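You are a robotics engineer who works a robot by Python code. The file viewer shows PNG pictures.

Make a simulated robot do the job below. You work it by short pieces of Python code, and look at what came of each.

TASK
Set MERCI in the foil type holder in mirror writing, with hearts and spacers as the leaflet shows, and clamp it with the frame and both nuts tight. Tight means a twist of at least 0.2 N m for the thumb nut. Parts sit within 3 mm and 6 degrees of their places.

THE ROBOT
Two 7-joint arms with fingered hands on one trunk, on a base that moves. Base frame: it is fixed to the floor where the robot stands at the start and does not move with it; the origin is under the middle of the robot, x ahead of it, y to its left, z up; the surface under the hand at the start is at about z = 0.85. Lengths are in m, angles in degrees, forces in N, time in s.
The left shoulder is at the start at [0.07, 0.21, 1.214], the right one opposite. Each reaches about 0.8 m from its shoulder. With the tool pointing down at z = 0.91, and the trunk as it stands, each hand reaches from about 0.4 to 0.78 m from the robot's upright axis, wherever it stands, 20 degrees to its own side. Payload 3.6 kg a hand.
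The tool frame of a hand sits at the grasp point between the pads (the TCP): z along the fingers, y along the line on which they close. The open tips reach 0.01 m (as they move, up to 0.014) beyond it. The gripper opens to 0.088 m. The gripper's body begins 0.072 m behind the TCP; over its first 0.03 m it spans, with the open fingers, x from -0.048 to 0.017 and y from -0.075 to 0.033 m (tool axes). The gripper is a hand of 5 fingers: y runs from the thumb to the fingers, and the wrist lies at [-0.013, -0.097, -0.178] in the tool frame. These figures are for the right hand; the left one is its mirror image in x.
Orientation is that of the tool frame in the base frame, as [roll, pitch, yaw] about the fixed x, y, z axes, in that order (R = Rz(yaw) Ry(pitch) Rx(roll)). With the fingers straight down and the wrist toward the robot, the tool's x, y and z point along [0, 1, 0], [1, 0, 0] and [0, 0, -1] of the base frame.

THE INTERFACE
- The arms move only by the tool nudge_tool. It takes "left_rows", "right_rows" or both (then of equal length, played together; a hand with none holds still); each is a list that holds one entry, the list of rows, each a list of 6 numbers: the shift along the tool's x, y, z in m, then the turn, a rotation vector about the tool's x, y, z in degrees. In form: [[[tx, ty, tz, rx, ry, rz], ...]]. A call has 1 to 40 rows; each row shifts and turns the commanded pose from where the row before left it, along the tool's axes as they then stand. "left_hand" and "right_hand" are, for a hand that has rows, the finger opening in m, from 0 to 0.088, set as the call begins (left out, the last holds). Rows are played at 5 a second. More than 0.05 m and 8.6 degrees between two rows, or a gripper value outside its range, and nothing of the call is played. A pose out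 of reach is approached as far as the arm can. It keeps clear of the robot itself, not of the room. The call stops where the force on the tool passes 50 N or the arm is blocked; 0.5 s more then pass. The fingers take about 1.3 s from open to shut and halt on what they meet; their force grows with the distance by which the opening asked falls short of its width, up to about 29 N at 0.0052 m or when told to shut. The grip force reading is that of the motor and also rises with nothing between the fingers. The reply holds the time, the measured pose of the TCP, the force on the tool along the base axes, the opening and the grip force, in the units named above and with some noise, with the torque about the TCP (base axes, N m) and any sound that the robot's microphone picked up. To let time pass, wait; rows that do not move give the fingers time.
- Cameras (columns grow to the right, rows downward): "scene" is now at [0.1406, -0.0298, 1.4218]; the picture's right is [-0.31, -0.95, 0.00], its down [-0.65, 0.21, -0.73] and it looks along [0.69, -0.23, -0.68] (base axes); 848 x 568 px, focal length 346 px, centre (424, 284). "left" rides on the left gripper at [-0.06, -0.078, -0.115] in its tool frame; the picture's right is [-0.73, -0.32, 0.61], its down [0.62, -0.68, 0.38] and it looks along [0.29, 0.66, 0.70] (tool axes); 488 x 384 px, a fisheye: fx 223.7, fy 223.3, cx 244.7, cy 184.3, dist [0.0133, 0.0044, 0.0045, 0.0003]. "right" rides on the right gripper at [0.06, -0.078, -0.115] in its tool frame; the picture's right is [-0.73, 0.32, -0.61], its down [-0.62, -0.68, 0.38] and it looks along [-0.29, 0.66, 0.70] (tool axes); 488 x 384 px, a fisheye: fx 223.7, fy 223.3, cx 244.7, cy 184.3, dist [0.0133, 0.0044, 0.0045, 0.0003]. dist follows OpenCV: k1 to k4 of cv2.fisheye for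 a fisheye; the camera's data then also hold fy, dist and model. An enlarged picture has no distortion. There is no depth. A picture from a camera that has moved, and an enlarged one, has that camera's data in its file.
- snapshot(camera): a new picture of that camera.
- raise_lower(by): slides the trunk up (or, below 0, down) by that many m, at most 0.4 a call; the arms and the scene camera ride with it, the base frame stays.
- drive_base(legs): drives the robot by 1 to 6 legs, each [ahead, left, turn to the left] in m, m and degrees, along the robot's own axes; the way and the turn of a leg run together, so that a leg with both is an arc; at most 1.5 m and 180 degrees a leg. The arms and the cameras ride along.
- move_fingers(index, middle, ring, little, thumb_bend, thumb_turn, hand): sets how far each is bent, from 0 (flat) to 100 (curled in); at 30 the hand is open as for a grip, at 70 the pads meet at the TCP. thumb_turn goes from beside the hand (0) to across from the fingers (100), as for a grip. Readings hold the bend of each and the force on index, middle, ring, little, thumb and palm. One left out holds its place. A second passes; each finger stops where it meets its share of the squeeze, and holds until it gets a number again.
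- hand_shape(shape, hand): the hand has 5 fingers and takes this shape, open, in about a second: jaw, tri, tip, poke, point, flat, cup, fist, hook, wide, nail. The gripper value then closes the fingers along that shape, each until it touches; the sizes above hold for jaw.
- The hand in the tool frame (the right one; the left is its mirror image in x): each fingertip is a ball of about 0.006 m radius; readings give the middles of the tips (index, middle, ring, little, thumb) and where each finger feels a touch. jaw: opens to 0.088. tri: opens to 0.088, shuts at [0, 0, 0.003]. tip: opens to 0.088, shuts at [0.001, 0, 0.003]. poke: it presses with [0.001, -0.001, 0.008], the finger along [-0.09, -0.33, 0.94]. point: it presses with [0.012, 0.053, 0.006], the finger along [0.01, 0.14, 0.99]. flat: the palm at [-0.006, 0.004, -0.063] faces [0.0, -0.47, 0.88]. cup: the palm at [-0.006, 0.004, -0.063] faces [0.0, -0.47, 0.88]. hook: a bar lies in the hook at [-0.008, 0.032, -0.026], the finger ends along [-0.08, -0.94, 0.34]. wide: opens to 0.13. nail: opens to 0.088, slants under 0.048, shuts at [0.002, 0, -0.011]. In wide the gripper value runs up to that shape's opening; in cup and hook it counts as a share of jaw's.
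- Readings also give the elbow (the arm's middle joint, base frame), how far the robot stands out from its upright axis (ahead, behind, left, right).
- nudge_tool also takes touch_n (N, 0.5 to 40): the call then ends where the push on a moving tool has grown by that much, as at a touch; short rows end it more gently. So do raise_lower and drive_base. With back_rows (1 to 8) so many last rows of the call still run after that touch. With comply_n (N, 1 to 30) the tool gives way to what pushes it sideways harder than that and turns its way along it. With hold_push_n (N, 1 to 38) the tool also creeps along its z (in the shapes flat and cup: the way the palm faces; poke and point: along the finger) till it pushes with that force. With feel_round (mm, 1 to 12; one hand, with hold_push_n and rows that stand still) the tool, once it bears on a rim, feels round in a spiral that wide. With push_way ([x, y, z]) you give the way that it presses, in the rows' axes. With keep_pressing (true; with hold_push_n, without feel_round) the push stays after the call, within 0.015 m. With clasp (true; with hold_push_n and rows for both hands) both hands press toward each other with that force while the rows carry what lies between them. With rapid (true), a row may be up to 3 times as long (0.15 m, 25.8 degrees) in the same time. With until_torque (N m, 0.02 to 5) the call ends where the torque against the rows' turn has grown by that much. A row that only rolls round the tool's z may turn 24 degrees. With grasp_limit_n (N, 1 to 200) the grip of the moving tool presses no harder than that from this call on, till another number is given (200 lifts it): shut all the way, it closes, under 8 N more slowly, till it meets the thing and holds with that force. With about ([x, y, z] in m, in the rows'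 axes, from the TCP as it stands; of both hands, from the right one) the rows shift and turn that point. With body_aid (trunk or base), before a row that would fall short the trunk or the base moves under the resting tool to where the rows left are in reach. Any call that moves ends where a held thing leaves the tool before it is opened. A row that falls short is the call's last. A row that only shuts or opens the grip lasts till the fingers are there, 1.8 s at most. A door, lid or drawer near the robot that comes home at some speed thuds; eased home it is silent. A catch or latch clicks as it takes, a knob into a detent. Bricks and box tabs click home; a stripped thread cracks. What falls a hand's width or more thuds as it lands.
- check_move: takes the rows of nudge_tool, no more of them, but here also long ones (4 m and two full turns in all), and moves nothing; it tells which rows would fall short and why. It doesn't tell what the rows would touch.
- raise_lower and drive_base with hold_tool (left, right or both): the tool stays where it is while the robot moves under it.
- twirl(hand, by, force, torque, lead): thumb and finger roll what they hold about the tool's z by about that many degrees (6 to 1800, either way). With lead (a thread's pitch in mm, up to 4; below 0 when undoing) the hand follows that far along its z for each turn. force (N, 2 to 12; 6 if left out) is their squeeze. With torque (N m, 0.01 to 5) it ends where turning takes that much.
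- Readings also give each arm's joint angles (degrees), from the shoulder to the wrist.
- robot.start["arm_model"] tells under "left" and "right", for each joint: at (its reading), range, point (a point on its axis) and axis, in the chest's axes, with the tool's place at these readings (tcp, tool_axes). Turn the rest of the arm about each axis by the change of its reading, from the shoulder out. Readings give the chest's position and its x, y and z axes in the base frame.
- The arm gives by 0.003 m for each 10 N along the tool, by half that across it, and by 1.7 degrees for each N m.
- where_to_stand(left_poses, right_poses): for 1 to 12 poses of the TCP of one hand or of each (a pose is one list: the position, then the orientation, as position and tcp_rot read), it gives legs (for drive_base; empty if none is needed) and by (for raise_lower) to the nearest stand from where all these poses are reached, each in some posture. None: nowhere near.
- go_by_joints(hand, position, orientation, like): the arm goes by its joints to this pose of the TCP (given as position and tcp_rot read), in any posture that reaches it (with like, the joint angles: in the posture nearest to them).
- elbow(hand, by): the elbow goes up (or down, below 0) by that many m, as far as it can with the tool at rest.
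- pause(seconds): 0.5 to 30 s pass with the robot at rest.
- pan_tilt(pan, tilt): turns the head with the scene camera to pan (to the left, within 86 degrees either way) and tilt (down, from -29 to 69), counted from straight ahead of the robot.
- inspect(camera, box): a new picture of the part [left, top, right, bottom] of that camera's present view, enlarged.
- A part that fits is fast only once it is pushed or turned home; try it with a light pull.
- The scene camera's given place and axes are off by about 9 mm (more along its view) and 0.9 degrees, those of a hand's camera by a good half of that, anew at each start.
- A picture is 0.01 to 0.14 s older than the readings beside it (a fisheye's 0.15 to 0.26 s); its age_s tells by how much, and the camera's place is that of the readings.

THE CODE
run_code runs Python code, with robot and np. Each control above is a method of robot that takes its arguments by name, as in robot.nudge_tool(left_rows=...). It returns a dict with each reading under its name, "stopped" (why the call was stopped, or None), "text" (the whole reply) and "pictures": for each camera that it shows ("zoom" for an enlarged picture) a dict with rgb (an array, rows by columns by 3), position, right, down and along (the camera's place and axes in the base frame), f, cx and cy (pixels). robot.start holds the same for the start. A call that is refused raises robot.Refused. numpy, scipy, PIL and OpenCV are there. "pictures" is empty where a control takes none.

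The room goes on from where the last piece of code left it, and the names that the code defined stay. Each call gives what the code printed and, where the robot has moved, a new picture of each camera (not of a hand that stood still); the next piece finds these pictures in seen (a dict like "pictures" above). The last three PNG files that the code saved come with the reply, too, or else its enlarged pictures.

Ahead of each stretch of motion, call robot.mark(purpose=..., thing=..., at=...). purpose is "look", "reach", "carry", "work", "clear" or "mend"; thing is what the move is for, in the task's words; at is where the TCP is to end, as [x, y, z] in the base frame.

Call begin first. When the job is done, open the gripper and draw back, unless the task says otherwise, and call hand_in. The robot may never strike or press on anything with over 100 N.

Request:
begin()

```text
The code runs in /workdir/runs/start0.
clock: 0.0
left_position: [0.4951, 0.1635, 1.1677]
left_tcp_rot: [-179.8, 0.0, 90.1]
left_wrist_force: [-1.3, -0.3, -0.1]
left_wrist_torque: [-0.02, -0.01, 0.0]
left_finger_gap: 0.0875
left_grasp_force: 0.0
left_shape: jaw
left_bend: [30.0, 30.0, 30.0, 30.0, 30.0, 97.0]
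left_finger forces: [0.0, 0.1, 0.0, 0.0, 0.0, 0.1]
left_fingertips: [[-0.0048, 0.0493, 0.0022], [0.0088, 0.0497, 0.0027], [0.023, 0.0499, -0.0001], [0.036, 0.048, -0.0164], [0.0001, -0.0501, 0.0012]]
left_joint angles: [117.4, 51.9, -96.3, 119.3, 77.8, -80.9, 68.8]
left_elbow: [0.2628, 0.4345, 1.31]
right_position: [0.4557, -0.331, 1.1657]
right_tcp_rot: [-179.9, 0.0, 90.0]
right_wrist_force: [-0.3, 0.1, -0.8]
right_wrist_torque: [0.04, 0.0, 0.0]
right_finger_gap: 0.0878
right_grasp_force: 0.0
right_shape: jaw
right_bend: [30.0, 30.0, 30.0, 30.0, 30.0, 97.0]
right_finger forces: [0.1, 0.0, 0.0, 0.2, 0.1, 0.0]
right_fingertips: [[0.0053, 0.0493, 0.0023], [-0.0096, 0.0501, 0.0029], [-0.0235, 0.0503, -0.0003], [-0.0363, 0.0481, -0.0171], [0.0002, -0.0498, 0.0008]]
right_joint angles: [-2.5, 112.8, 15.9, 122.0, 92.1, -59.1, 42.3]
right_elbow: [0.1034, -0.4898, 1.3394]
trunk travel left (down, up): [-0.75, 0.19]
robot x, y, heading: [0.0002, 0.0009, -0.0]
stands out: [0.559, 0.267, 0.498, 0.568]
chest position: [0.0031, -0.0002, 1.2142]
chest axes: [[1.0, 0.0, -0.0022], [0.0, 1.0, 0.0005], [0.0022, -0.0005, 1.0]]
head pan, tilt: [-18.3, 43.0]
at 0 s; pictures: scene, right, left
```

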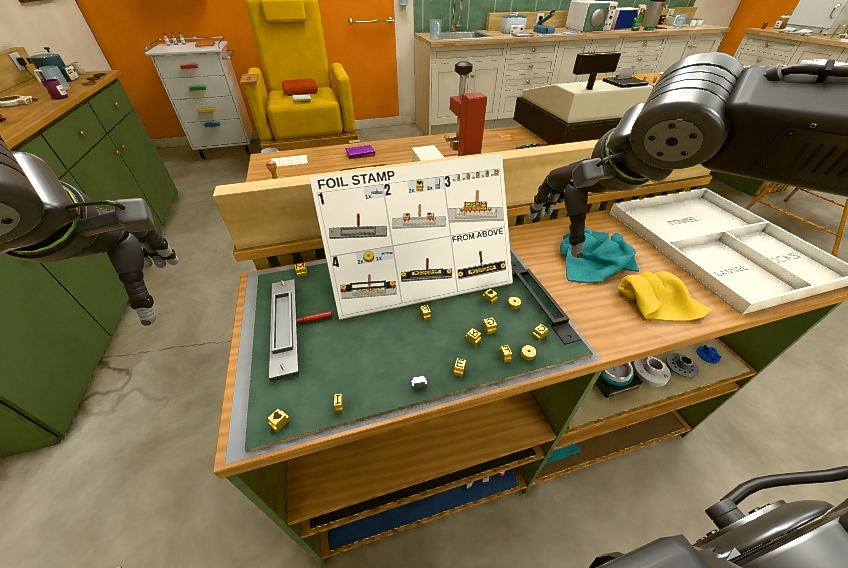

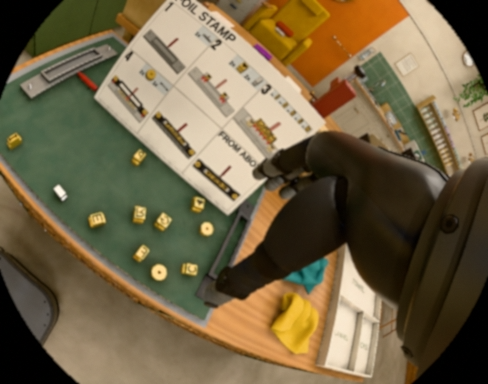

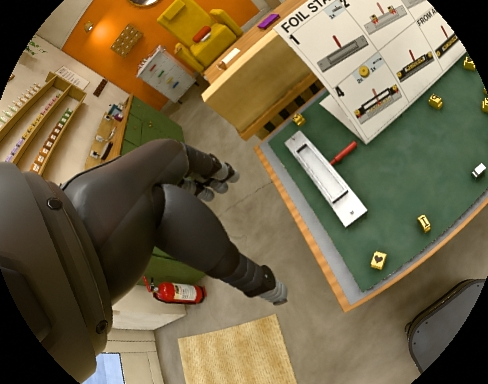

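```python
r=robot.inspect(camera="scene", box=[305,150,525,325])
print(r['text'])
print({k:v for k,v in r['pictures']['zoom'].items() if k!='rgb'}, r['pictures']['zoom']['rgb'].shape)
print(robot.start.keys())
print(robot.start['arm_model'])
```

```text
3.25 times; it has an f, cx and cy of its own
{'position': array([ 0.1406, -0.0298,  1.4218]), 'right': array([-3.147e-01, -9.492e-01,  2.000e-04]), 'down': array([-0.6489,  0.215 , -0.7299]), 'along': array([ 0.6927, -0.2298, -0.6836]), 'f': 1124.4, 'cx': 453.2, 'cy': 434.9, 'age_s': 0.039} (568, 848, 3)
dict_keys(['stopped', 'text', 'clock', 'left_position', 'left_tcp_rot', 'left_wrist_force', 'left_wrist_torque', 'left_finger_gap', 'left_grasp_force', 'left_shape', 'left_bend', 'left_finger forces', 'left_fingertips', 'left_joint angles', 'left_elbow', 'right_position', 'right_tcp_rot', 'right_wrist_force', 'right_wrist_torque', 'right_finger_gap', 'right_grasp_force', 'right_shape', 'right_bend', 'right_finger forces', 'right_fingertips', 'right_joint angles', 'right_elbow', 'trunk travel left (down, up)', 'robot x, y, heading', 'stands out', 'chest position', 'chest axes', 'head pan, tilt', 'pictures', 'arm_model'])
{'left': {'at': [117.36, 51.87, -96.33, 119.3, 77.81, -80.9, 68.8], 'range': [[-66.0, 170.0], [-23.0, 147.0], [-147.0, 147.0], [2.0, 144.0], [-164.0, 164.0], [-81.0, 81.0], [-172.0, 172.0]], 'point': [[0.0674, 0.143, 0.0002], [0.0674, 0.2109, 0.0002], [0.1178, 0.2833, 0.0264], [0.2571, 0.4344, 0.0952], [0.3171, 0.3599, 0.1146], [0.3926, 0.1777, 0.1325], [0.4258, 0.1777, 0.0886]], 'axis': [[0.0, -1.0, 0.0005], [-0.4616, 0.0004, 0.8871], [-0.5477, -0.7868, -0.2846], [0.3818, 0.0676, -0.9218], [-0.3812, 0.92, -0.0904], [-0.7424, -0.363, -0.5632], [-0.6043, -0.0003, 0.7968]], 'slides': [False, False, False,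 False, False, False, False], 'tcp': [0.49, 0.1651, -0.0451], 'tool_axes': [[-0.0014, 1.0, -0.0007], [1.0, 0.0014, 0.0031], [0.0031, -0.0007, -1.0]]}, 'right': {'at': [-2.5, 112.75, 15.86, 121.97, 92.09, -59.14, 42.31], 'range': [[-66.0, 170.0], [-23.0, 147.0], [-147.0, 147.0], [2.0, 144.0], [-164.0, 164.0], [-81.0, 81.0], [-172.0, 172.0]], 'point': [[0.0674, -0.1418, 0.0004], [0.0674, -0.2097, 0.0004], [0.0688, -0.2945, 0.036], [0.1006, -0.4895, 0.1252], [0.192, -0.4567, 0.1357], [0.3535, -0.3423, 0.1307], [0.3867, -0.3423, 0.0869]], 'axis': [[0.0, -1.0, 0.0005], [-0.9991, 0.0, 0.0415], [0.0161, -0.922, 0.3869], [-0.2362, 0.3725, 0.8975], [0.8157, 0.5779, -0.0252], [0.5364, -0.7392, 0.4073], [0.6045, -0.0003, -0.7966]], 'slides': [False, False, False, False, False, False, False], 'tcp': [0.451, -0.3298, -0.0468], 'tool_axes': [[-0.0002, 1.0, -0.0005], [1.0, 0.0002, 0.0033], [0.0033, -0.0005, -1.0]]}}
at 0 s; pictures: 002_zoom.png
```

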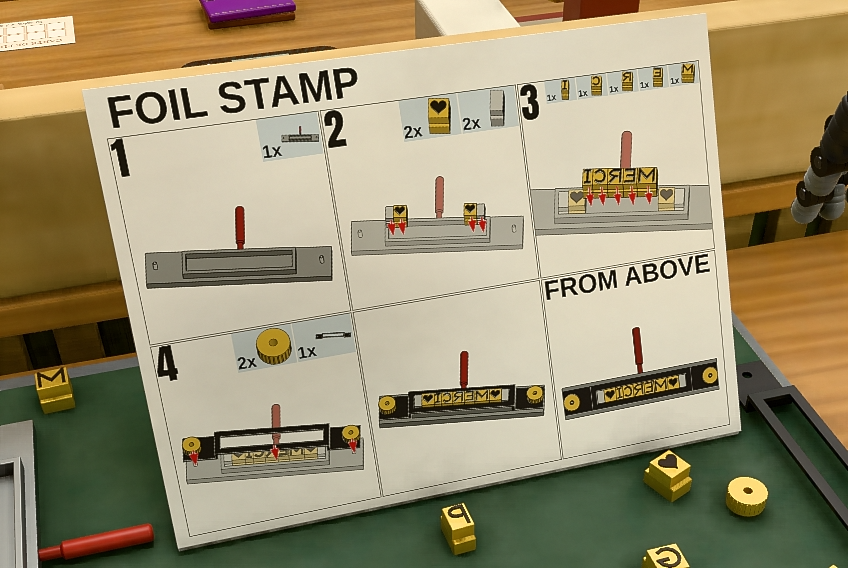

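```python
from PIL import Image
def save(r,name,cam='zoom'):
    Image.fromarray(r['pictures'][cam]['rgb']).save(name)
Z={}
def zoom(name,cam,box,sv=True):
    r=robot.inspect(camera=cam,box=box)
    Z[name]=r['pictures']['zoom']
    if sv: save(r,name+'.png')
    return r['pictures']['zoom']
zoom('l2','scene',[382,172,452,235]);
zoom('l3','scene',[440,163,510,228]);
zoom('l6','scene',[447,235,517,290]);
```

```text
at 0 s; pictures: l2.png, l3.png, l6.png
```

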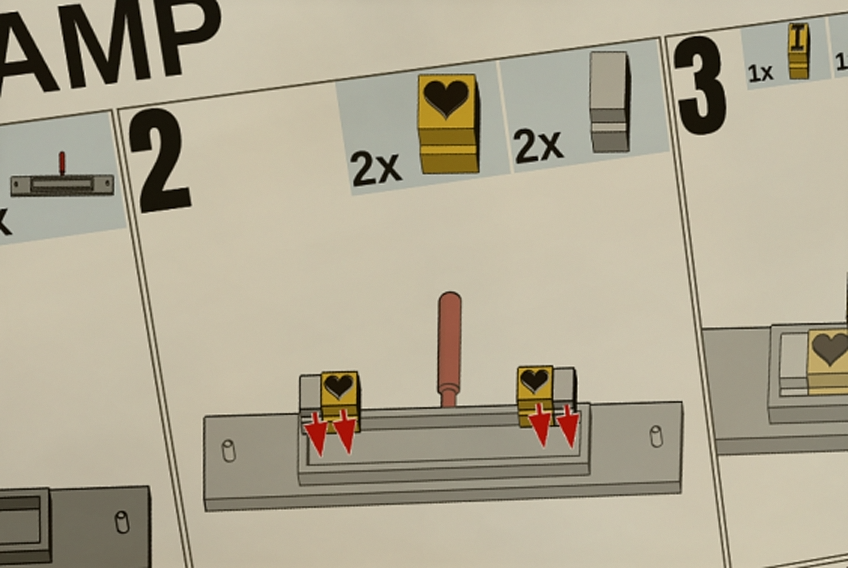

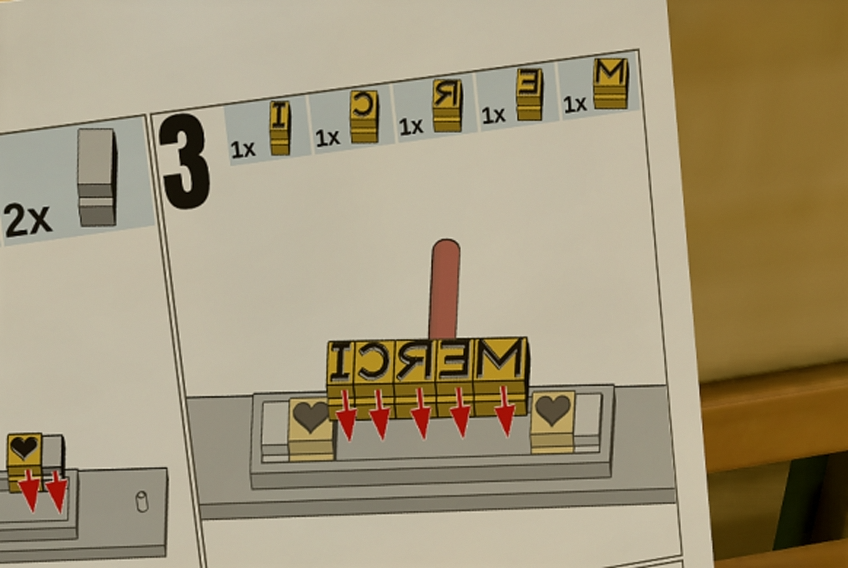

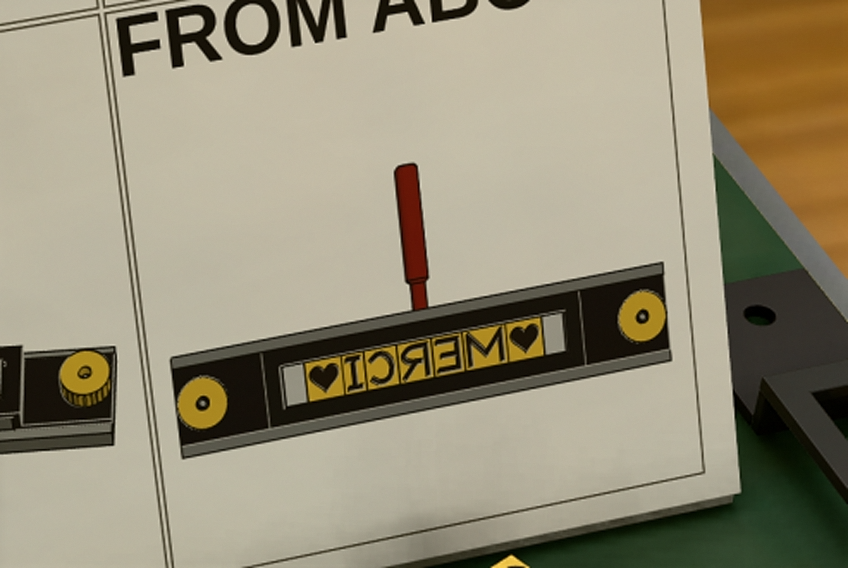

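```python
zoom('l4','scene',[328,245,408,310]);
zoom('l5','scene',[392,245,462,300]);
zoom('holder','scene',[225,255,375,390]);
```

```text
at 0 s; pictures: l4.png, l5.png, holder.png
```

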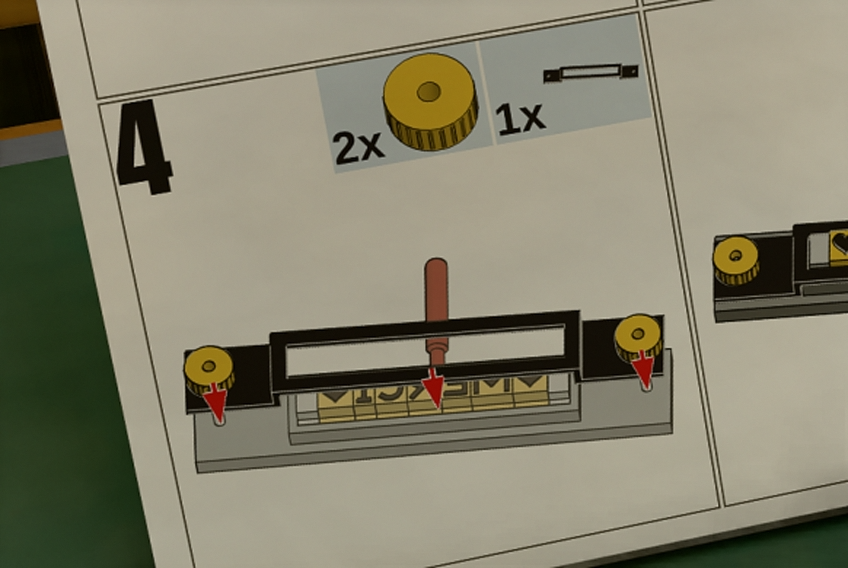

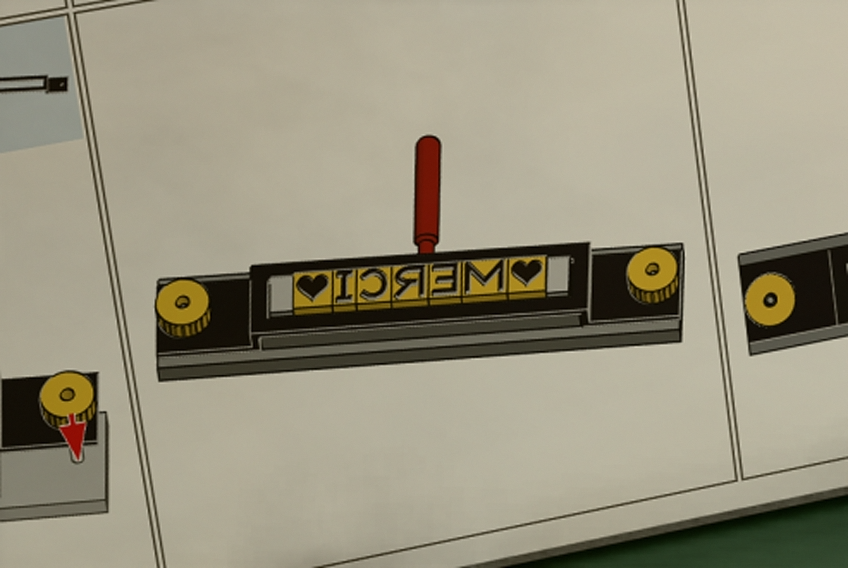

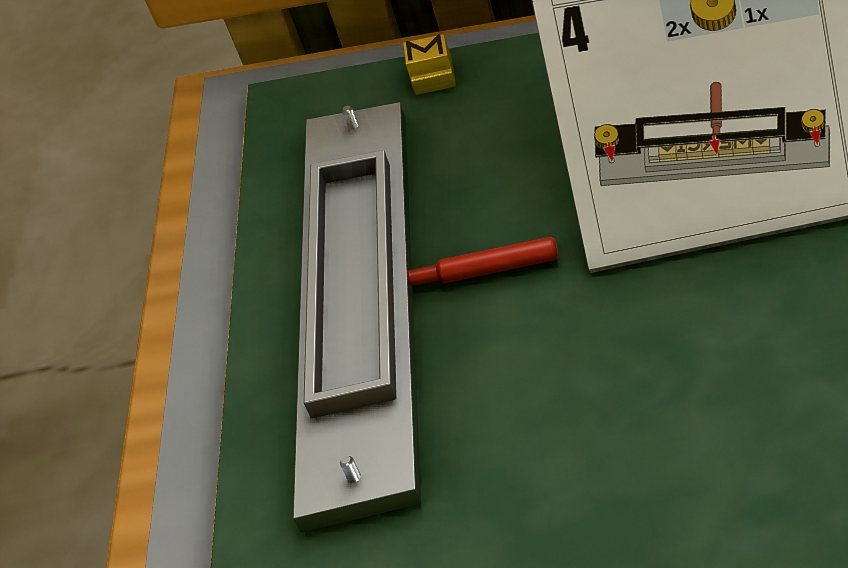

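```python
zoom('p1','scene',[410,280,560,385]);
zoom('p2','scene',[255,360,440,445]);
zoom('p3','scene',[490,245,610,365]);
```

```text
at 0 s; pictures: p1.png, p2.png, p3.png
```

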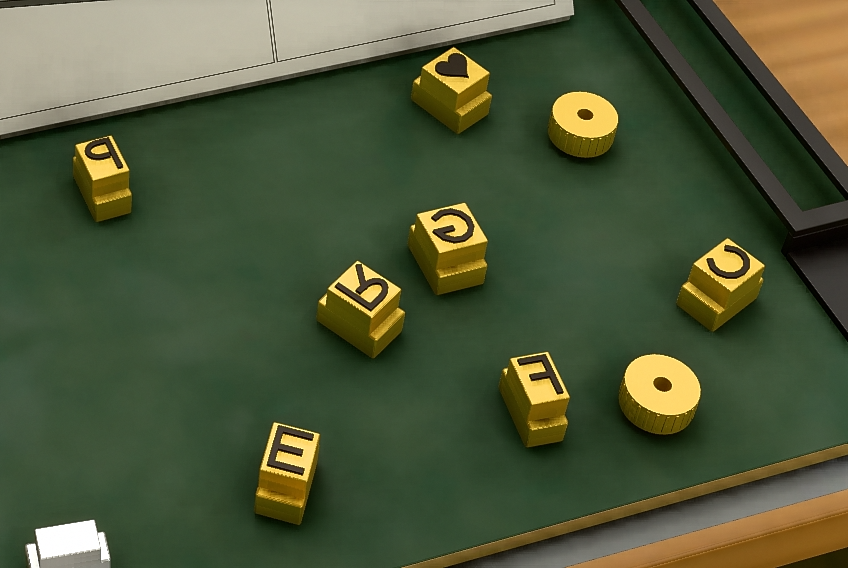

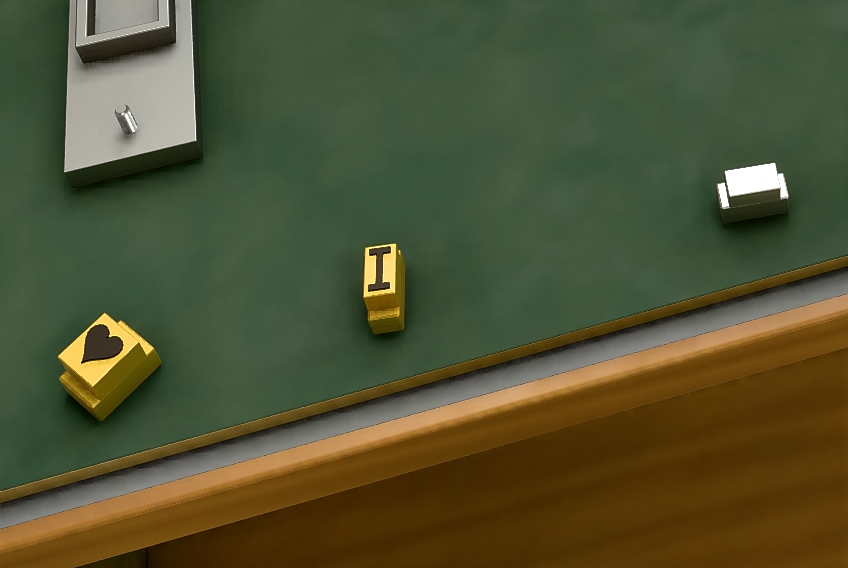

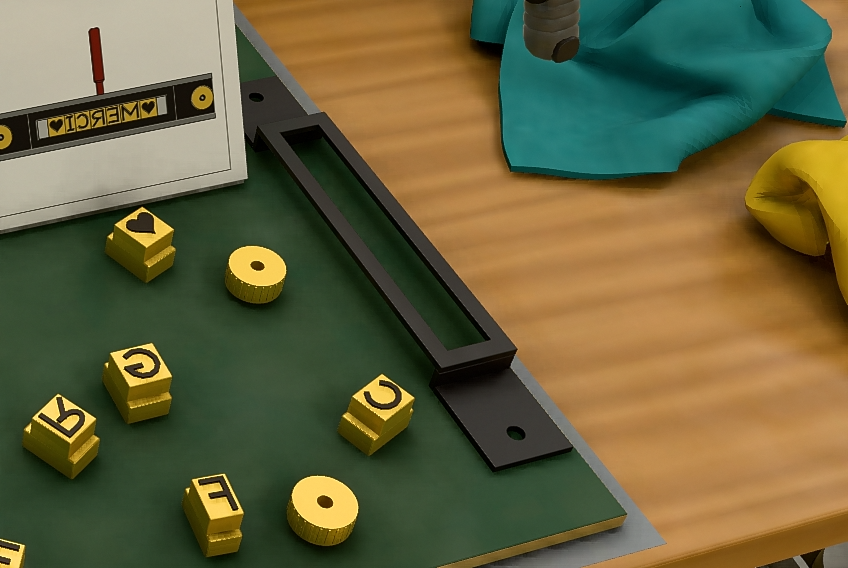

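```python
zoom('lh1','left',[260,70,420,230]);
zoom('rh1','right',[0,20,200,200]);
zoom('rh2','right',[100,130,300,320]);
for k in ['left','right','scene']:
    print({a:b for a,b in robot.start['pictures'][k].items() if a!='rgb'})
```

```text
{'position': array([0.4177, 0.1027, 1.2816]), 'right': array([-0.3228, -0.7266, -0.6065]), 'down': array([-0.6827,  0.6225, -0.3825]), 'along': array([ 0.6556,  0.2905, -0.697 ]), 'f': 223.7, 'cx': 244.7, 'cy': 184.3, 'fy': 223.3, 'dist': array([0.0133, 0.0044, 0.0045, 0.0003]), 'model': 'fisheye', 'age_s': 0.229}
{'position': array([ 0.3774, -0.2722,  1.2798]), 'right': array([ 0.3233, -0.7257,  0.6073]), 'down': array([-0.6817, -0.6237, -0.3823]), 'along': array([ 0.6562, -0.2904, -0.6964]), 'f': 223.7, 'cx': 244.7, 'cy': 184.3, 'fy': 223.3, 'dist': array([0.0133, 0.0044, 0.0045, 0.0003]), 'model': 'fisheye', 'age_s': 0.209}
{'position': array([ 0.1406, -0.0298,  1.4218]), 'right': array([-3.147e-01, -9.492e-01,  2.000e-04]), 'down': array([-0.6489,  0.215 , -0.7299]), 'along': array([ 0.6927, -0.2298, -0.6836]), 'f': 346.4, 'cx': 424.0, 'cy': 284.0, 'age_s': 0.039}
at 0 s; pictures: lh1.png, rh1.png, rh2.png
```

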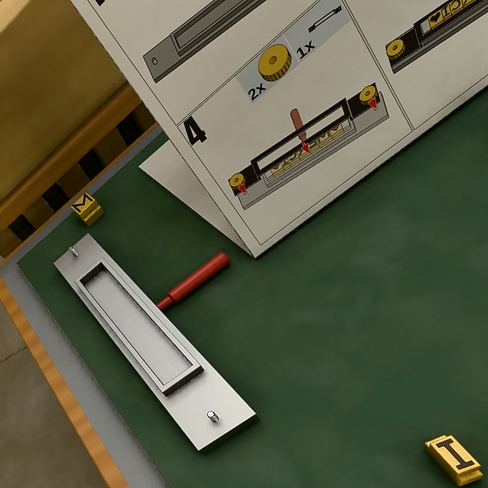

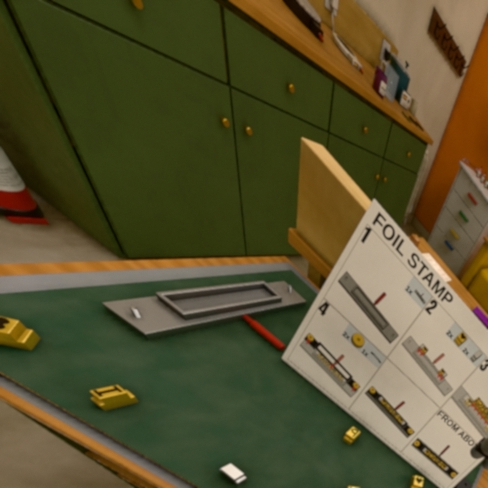

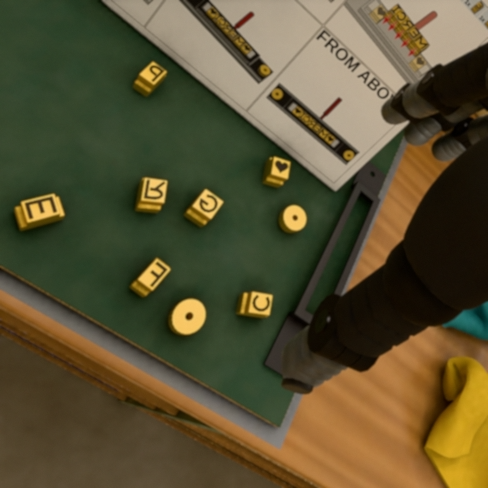

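```python
import cv2
from scipy.spatial.transform import Rotation as Rot
np.set_printoptions(precision=4,suppress=True,linewidth=150)
def ray(p,u,v):
    if p.get('model')=='fisheye':
        K=np.array([[p['f'],0,p['cx']],[0,p['fy'],p['cy']],[0,0,1]])
        x,y=cv2.fisheye.undistortPoints(np.array([[[u,v]]],float),K,np.array(p['dist'],float))[0,0]
    else:
        x=(u-p['cx'])/p['f'];y=(v-p['cy'])/p['f']
    d=p['right']*x+p['down']*y+p['along']
    return np.array(p['position']),d/np.linalg.norm(d)
def onz(p,u,v,z):
    o,d=ray(p,u,v); return o+d*(z-o[2])/d[2]
def proj(p,P):
    P=np.atleast_2d(P)-p['position']
    c=np.stack([P@p['right'],P@p['down'],P@p['along']],1)
    if p.get('model')=='fisheye':
        r=np.hypot(c[:,0],c[:,1]); th=np.arctan2(r,c[:,2]); k=p['dist']
        td=th*(1+k[0]*th**2+k[1]*th**4+k[2]*th**6+k[3]*th**8)
        return np.stack([p['f']*td*c[:,0]/r+p['cx'],p['fy']*td*c[:,1]/r+p['cy']],1)
    return np.stack([p['f']*c[:,0]/c[:,2]+p['cx'],p['f']*c[:,1]/c[:,2]+p['cy']],1)
def tri(obs):
    A=np.zeros((3,3));b=np.zeros(3);rs=[]
    for p,u,v in obs:
        o,d=ray(p,u,v);M=np.eye(3)-np.outer(d,d);A+=M;b+=M@o;rs.append((o,M))
    X=np.linalg.solve(A,b)
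    return X,[np.linalg.norm(M@(X-o)) for o,M in rs]
def topview(p,x0,x1,y0,y1,z,res):
    xs=np.arange(x1,x0,-res);ys=np.arange(y1,y0,-res)
    X,Y=np.meshgrid(xs,ys,indexing='ij')
    uv=proj(p,np.stack([X.ravel(),Y.ravel(),np.full(X.size,z)],1)).reshape(X.shape+(2,)).astype(np.float32)
    return cv2.remap(p['rgb'],uv[...,0],uv[...,1],cv2.INTER_CUBIC)
S0=robot.start['pictures']
p=zoom('mat','scene',[215,220,615,480],sv=False)
Image.fromarray(topview(p,0.30,0.85,-0.5,0.25,0.855,0.0007)).save('top.png')
zoom('b1','scene',[200,120,560,300]);
zoom('b2','scene',[540,170,848,400]);
for n,(u,v) in dict(tl=(214,472),ll=(338,319),lr=(512,283),ltl=(311,175)).items(): print(n,onz(S0['scene'],u,v,0.85))
```

```text
tl [0.4219 0.215  0.85  ]
ll [ 0.673 -0.009  0.85 ]
lr [ 0.6563 -0.4255  0.85  ]
ltl [ 1.3995 -0.0144  0.85  ]
at 0 s; pictures: top.png, b1.png, b2.png
```

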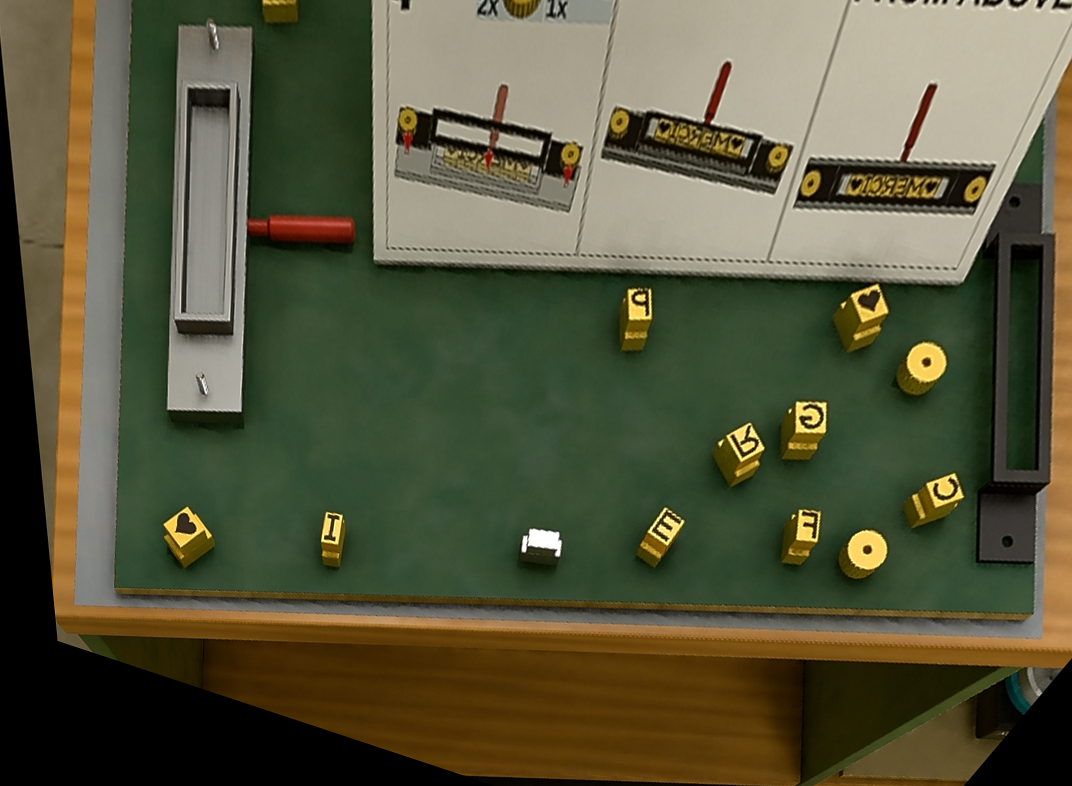

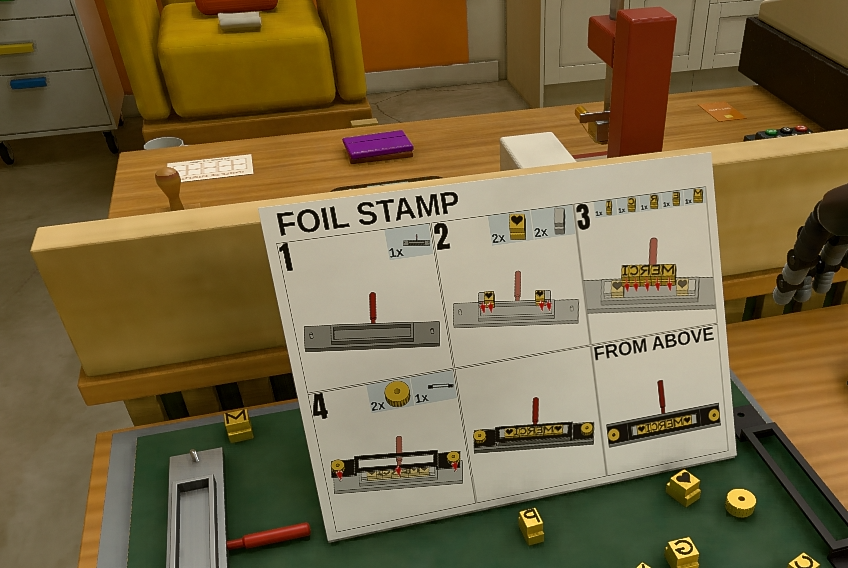

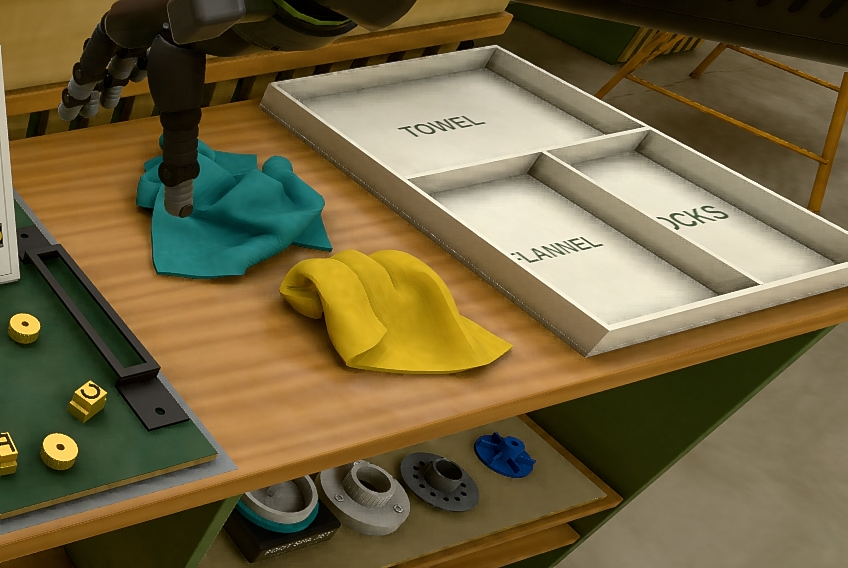

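```python
zoom('la','left',[250,0,410,160]);
zoom('lb','left',[330,130,488,290]);
zoom('rc','right',[180,90,360,270]);
for k in ['la','lb','rc','lh1','rh2']: print(k,{a:b for a,b in Z[k].items() if a!='rgb'})
```

```text
la {'position': array([0.4177, 0.1027, 1.2816]), 'right': array([-0.3228, -0.7266, -0.6065]), 'down': array([-0.6827,  0.6225, -0.3825]), 'along': array([ 0.6556,  0.2905, -0.697 ]), 'f': 383.1, 'cx': 2.1, 'cy': 529.8, 'age_s': 0.229}
lb {'position': array([0.4177, 0.1027, 1.2816]), 'right': array([-0.3228, -0.7266, -0.6065]), 'down': array([-0.6827,  0.6225, -0.3825]), 'along': array([ 0.6556,  0.2905, -0.697 ]), 'f': 191.0, 'cx': 78.3, 'cy': 78.3, 'age_s': 0.229}
rc {'position': array([ 0.3774, -0.2722,  1.2798]), 'right': array([ 0.3233, -0.7257,  0.6073]), 'down': array([-0.6817, -0.6237, -0.3823]), 'along': array([ 0.6562, -0.2904, -0.6964]), 'f': 520.9, 'cx': 169.3, 'cy': 257.0, 'age_s': 0.209}
lh1 {'position': array([0.4177, 0.1027, 1.2816]), 'right': array([-0.3228, -0.7266, -0.6065]), 'down': array([-0.6827,  0.6225, -0.3825]), 'along': array([ 0.6556,  0.2905, -0.697 ]), 'f': 473.3, 'cx': -32.7, 'cy': 352.1, 'age_s': 0.229}
rh2 {'position': array([ 0.3774, -0.2722,  1.2798]), 'right': array([ 0.3233, -0.7257,  0.6073]), 'down': array([-0.6817, -0.6237, -0.3823]), 'along': array([ 0.6562, -0.2904, -0.6964]), 'f': 421.0, 'cx': 366.9, 'cy': 132.0, 'age_s': 0.209}
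at 0 s; pictures: la.png, lb.png, rc.png
```

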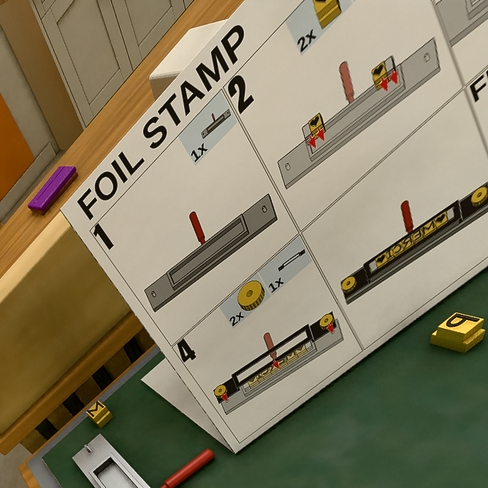

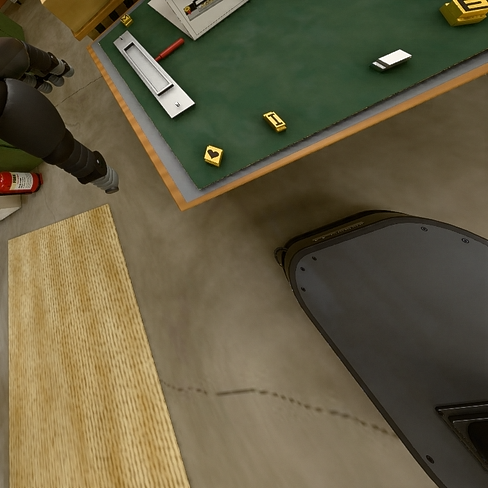

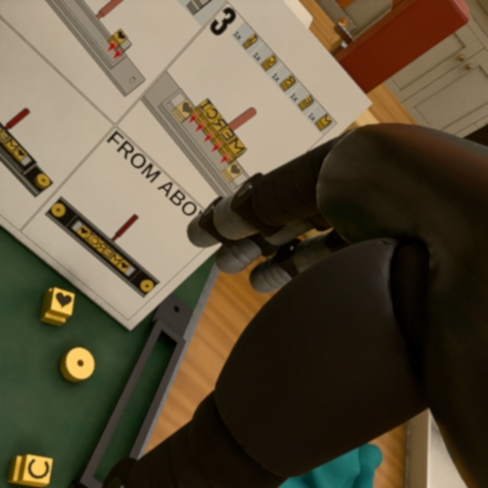

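```python
zoom('lf','scene',[305,150,525,325],sv=False)
print('leaf TL',tri([(Z['lf'],82,89),(Z['la'],61,210),(Z['rh1'],374,199)]))
print('leaf BL',tri([(Z['lf'],178,549),(Z['la'],237,452),(Z['rh1'],282,359)]))
print('leaf BR',tri([(Z['lf'],741,433),(Z['rc'],130,329)]))
print('leaf TR',tri([(Z['lf'],706,14),(Z['rc'],372,104)]))
print('leaf rear L',onz(Z['lh1'],139,166,0.855))
print('nut1',tri([(Z['p1'],585,114),(Z['rh2'],295,217)]))
print('nut2',tri([(Z['p1'],662,384),(Z['rh2'],189,316)]))
print('stud near',tri([(Z['holder'],347,462),(Z['lh1'],212,414),(Z['rh1'],133,310)]))
print('stud far',tri([(Z['holder'],347,110),(Z['lh1'],71,248),(Z['rh1'],285,284)]))
print('holder corner nl',tri([(Z['holder'],294,518),(Z['lh1'],198,450),(Z['rh1'],103,303)]))
print('holder corner nr',tri([(Z['holder'],415,488),(Z['lh1'],256,414),(Z['rh1'],146,333)]))
print('holder corner fl',tri([(Z['holder'],306,119),(Z['lh1'],53,263)]))
print('holder corner fr',tri([(Z['holder'],400,103),(Z['lh1'],88,234)]))
print('M',tri([(Z['holder'],425,47),(Z['lh1'],83,203)]))
print('mat nr',tri([(Z['p3'],626,514),(Z['rh2'],281,426)]))
print('board top L',onz(S0['scene'],213,188,1.05), 'board bottom', onz(S0['scene'],238,255,0.9))
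print('board corner', tri([(Z['b1'],36,228),(Z['rh1'],302,139)]), tri([(Z['b1'],31,251),(Z['rh1'],320,146)]))
```

```text
leaf TL (array([ 0.8242, -0.017 ,  1.116 ]), [np.float64(0.008405533181693296), np.float64(0.003033208416059672), np.float64(0.005718833158292567)])
leaf BL (array([ 0.6727, -0.0151,  0.8541]), [np.float64(0.0050261852309303415), np.float64(0.0037119277970741843), np.float64(0.0016761305474108986)])
leaf BR (array([ 0.7139, -0.4729,  0.7832]), [np.float64(0.0007087308946013259), np.float64(0.000708730894601212)])
leaf TR (array([ 0.8014, -0.435 ,  1.119 ]), [np.float64(0.011803685056855608), np.float64(0.011803685056855702)])
leaf rear L [ 0.8667 -0.0185  0.855 ]
nut1 (array([ 0.6245, -0.4249,  0.8165]), [np.float64(0.0028774173433092575), np.float64(0.0028774173433091218)])
nut2 (array([ 0.4676, -0.3678,  0.8436]), [np.float64(0.005752452557779656), np.float64(0.005752452557779478)])
stud near (array([0.5693, 0.1028, 0.8769]), [np.float64(0.001770227464669624), np.float64(0.00166160988263403), np.float64(0.0001643819244635594)])
stud far (array([0.8087, 0.0991, 0.8804]), [np.float64(0.0047979630563200005), np.float64(0.0032227176525944715), np.float64(0.0018048913227332129)])
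holder corner nl (array([0.557 , 0.1291, 0.8647]), [np.float64(0.0014766500313406923), np.float64(0.0011265475511717208), np.float64(0.0014056433516686834)])
holder corner nr (array([0.5557, 0.0777, 0.8657]), [np.float64(0.0021575573520666567), np.float64(0.0015847283497187846), np.float64(0.0019194566560713662)])
holder corner fl (array([0.8531, 0.1287, 0.8392]), [np.float64(0.0014218612055077091), np.float64(0.0014218612055076818)])
holder corner fr (array([0.847 , 0.0748, 0.8425]), [np.float64(0.002062575012188768), np.float64(0.002062575012188877)])
M (array([0.879 , 0.0553, 0.8559]), [np.float64(0.002775267136280228), np.float64(0.0027752671362802845)])
mat nr (array([ 0.4289, -0.5018,  0.8306]), [np.float64(0.00934891959318156), np.float64(0.009348919593181487)])
board top L [0.9625 0.1932 1.05  ] board bottom [0.9083 0.1897 0.9   ]
board corner (array([0.9265, 0.1785, 1.0647]), [np.float64(0.004294533954971732), np.float64(0.004294533954971086)]) (array([0.9853, 0.2014, 1.0374]), [np.float64(0.015491362925331579), np.float64(0.015491362925331174)])
at 0 s; pictures: 021_zoom.png
```

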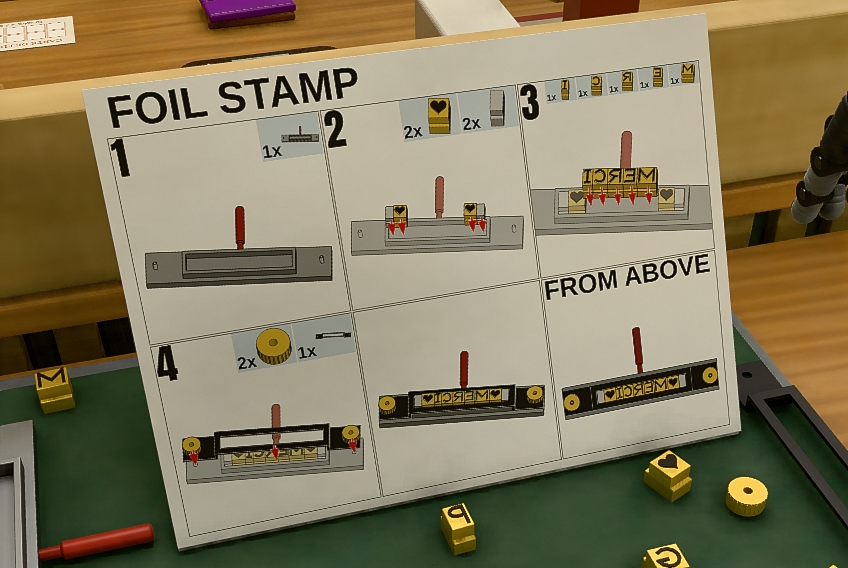

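```python
zoom('s1','scene',[280,400,570,560]);
zoom('s2','scene',[395,365,445,400]);
zoom('s3','scene',[480,215,580,300]);
```

```text
at 0 s; pictures: s1.png, s2.png, s3.png
```

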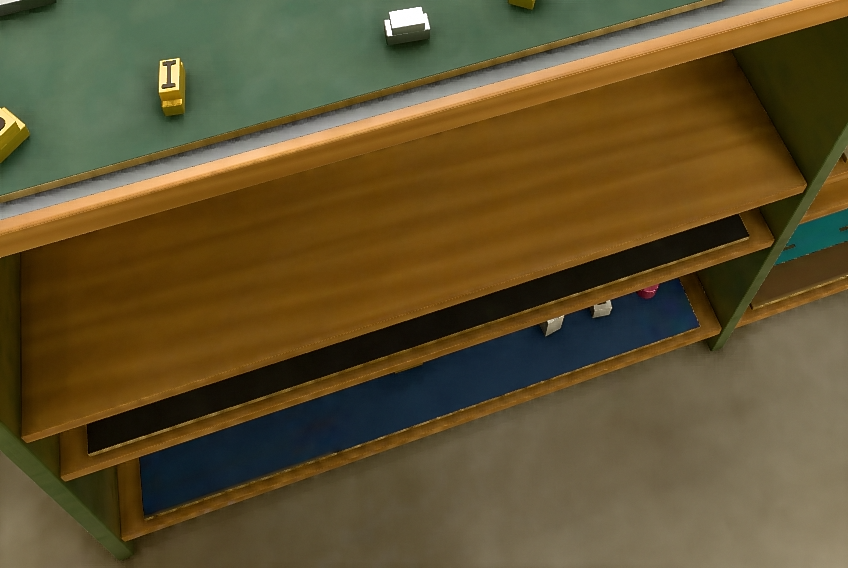

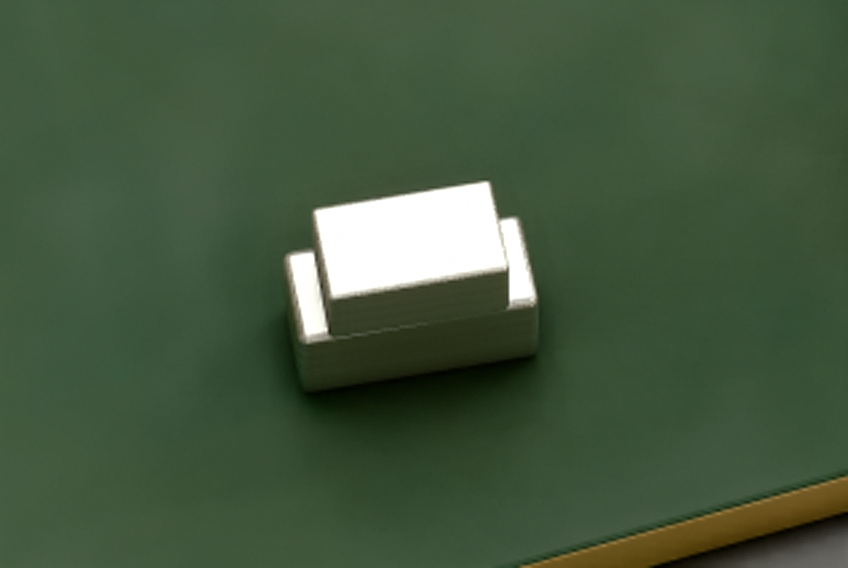

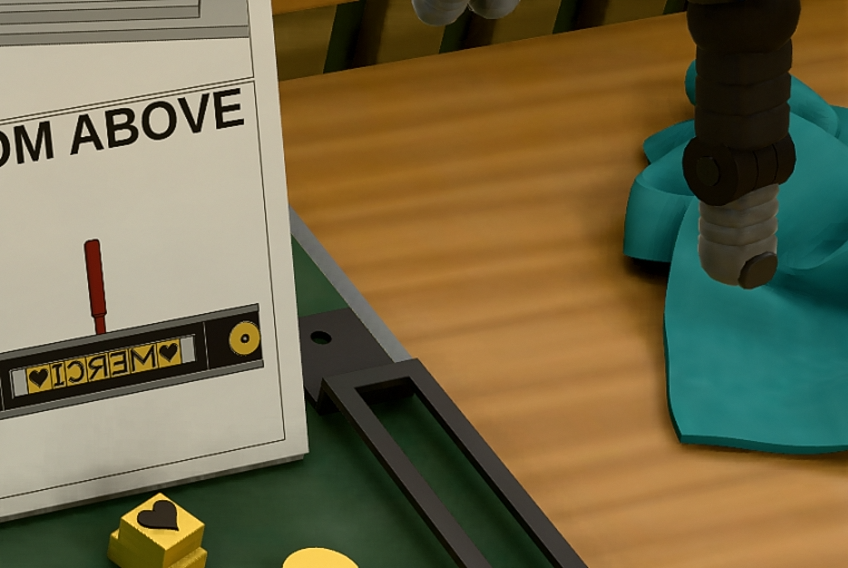

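```python
zoom('s4','scene',[240,240,350,310]);
zoom('s5','left',[280,75,360,155]);
zoom('s6','right',[215,160,295,240]);
```

```text
at 0 s; pictures: s4.png, s5.png, s6.png
```

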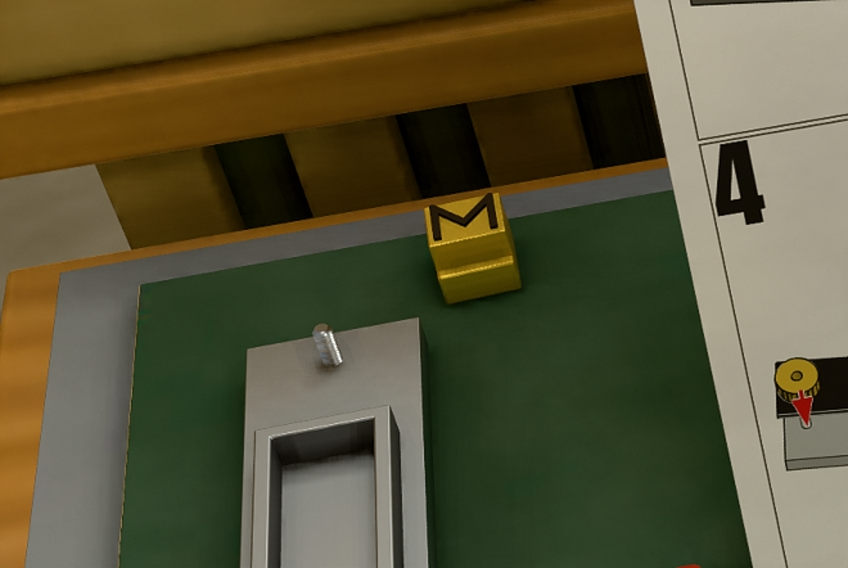

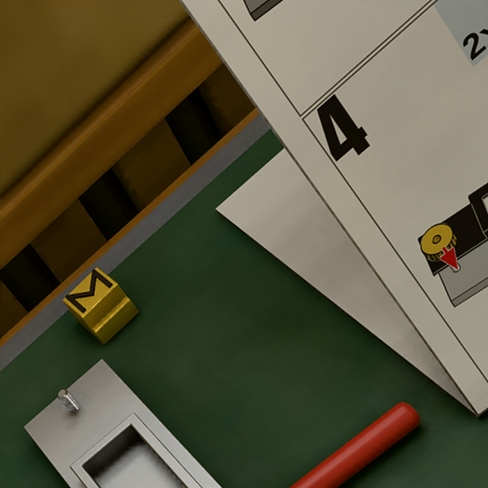

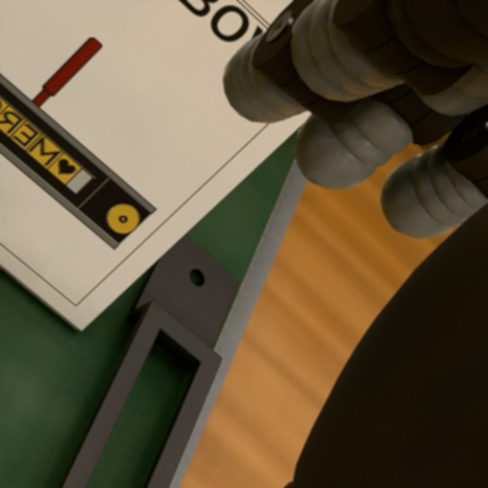

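```python
for z in [0.0,0.1,0.2,0.3]:
    print(z,'base corner L',onz(Z['lb'],287,245,z),'front',onz(Z['lb'],385,210,z),'R cam',onz(S0['right'],58,305,z),onz(S0['right'],20,262,z))
print('bench foot',onz(Z['s1'],125,560,0),onz(Z['s1'],715,350,0))
print('bench top',onz(S0['scene'],214,472,0.85),onz(S0['scene'],600,368,0.85),onz(S0['scene'],845,293,0.85), onz(Z['lb'],182,210,0.85))
AM=robot.start['arm_model']
def fk(hand,q,full=False):
    m=AM[hand];T=np.eye(4);pts=[];axs=[]
    for i in range(7):
        a=np.array(m['axis'][i]);a/=np.linalg.norm(a);p=np.array(m['point'][i])
        pts.append(T[:3,:3]@p+T[:3,3]);axs.append(T[:3,:3]@a)
        R=cv2.Rodrigues(a*np.radians(q[i]-m['at'][i]))[0]
        A=np.eye(4);A[:3,:3]=R;A[:3,3]=p-R@p
        T=T@A
    P=T[:3,:3]@np.array(m['tcp'])+T[:3,3];R=T[:3,:3]@np.array(m['tool_axes']).T
    return (P,R,np.array(pts),np.array(axs)) if full else (P,R)
print(fk('left',AM['left']['at'],True))
def Rdown(th):
    t=np.radians(th);y=np.array([np.cos(t),np.sin(t),0]);z=np.array([0,0,-1.]);return np.stack([np.cross(y,z),y,z],1)
def rpy(R): return Rot.from_matrix(R).as_euler('xyz',degrees=True)
print(rpy(Rdown(0)),rpy(Rdown(-92)))
for n,(pic,u,v) in dict(H1=('p2',98,345),I=('p2',381,268),S1=('p2',752,181),E=('p1',290,450),R=('p1',363,290),C=('p1',730,263),H2=('p1',455,68),M=('holder',425,47),N1=('p1',585,114),N2=('p1',662,384),G=('p1',452,226),F=('p1',539,378),P=('p1',104,157)).items():
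    print(n,onz(Z[pic],u,v,0.875))
```

```text
0.0 base corner L [0.196  0.1329 0.    ] front [ 0.1968 -0.1934  0.    ] R cam [ 0.1664 -0.1939  0.    ] [0.2155 0.0848 0.    ]
0.1 base corner L [0.2133 0.1305 0.1   ] front [ 0.214  -0.1703  0.1   ] R cam [ 0.1829 -0.2     0.1   ] [0.2281 0.0569 0.1   ]
0.2 base corner L [0.2306 0.1282 0.2   ] front [ 0.2313 -0.1472  0.2   ] R cam [ 0.1994 -0.2061  0.2   ] [0.2408 0.029  0.2   ]
0.3 base corner L [0.2479 0.1258 0.3   ] front [ 0.2485 -0.1241  0.3   ] R cam [ 0.2159 -0.2122  0.3   ] [0.2534 0.0011 0.3   ]
bench foot [0.4278 0.2178 0.    ] [ 0.4048 -0.504   0.    ]
bench top [0.4219 0.215  0.85  ] [ 0.3901 -0.4683  0.85  ] [ 0.3794 -1.1516  0.85  ] [0.4209 0.2115 0.85  ]
(array([ 0.49  ,  0.1651, -0.0451]), array([[-0.0014,  1.    ,  0.0031],
       [ 1.    ,  0.0014, -0.0007],
       [-0.0007,  0.0031, -1.    ]]), array([[0.0674, 0.143 , 0.0002],
       [0.0674, 0.2109, 0.0002],
       [0.1178, 0.2833, 0.0264],
       [0.2571, 0.4344, 0.0952],
       [0.3171, 0.3599, 0.1146],
       [0.3926, 0.1777, 0.1325],
       [0.4258, 0.1777, 0.0886]]), array([[ 0.    , -1.    ,  0.0005],
       [-0.4616,  0.0004,  0.8871],
       [-0.5477, -0.7868, -0.2846],
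       [ 0.3818,  0.0676, -0.9218],
       [-0.3812,  0.9201, -0.0904],
       [-0.7424, -0.363 , -0.5632],
       [-0.6043, -0.0003,  0.7968]]))
[180.   0.  90.] [180.   0.  -2.]
H1 [0.4704 0.1161 0.875 ]
I [0.4685 0.0156 0.875 ]
S1 [ 0.4599 -0.1265  0.875 ]
E [ 0.4695 -0.2098  0.875 ]
R [ 0.5254 -0.2624  0.875 ]
C [ 0.4938 -0.3985  0.875 ]
H2 [ 0.6207 -0.3472  0.875 ]
M [0.8502 0.0533 0.875 ]
N1 [ 0.58   -0.3854  0.875 ]
N2 [ 0.4535 -0.3453  0.875 ]
G [ 0.5431 -0.3076  0.875 ]
F [ 0.4695 -0.3053  0.875 ]
P [ 0.6189 -0.1927  0.875 ]
at 0 s; pictures: none, as the robot has not moved
```

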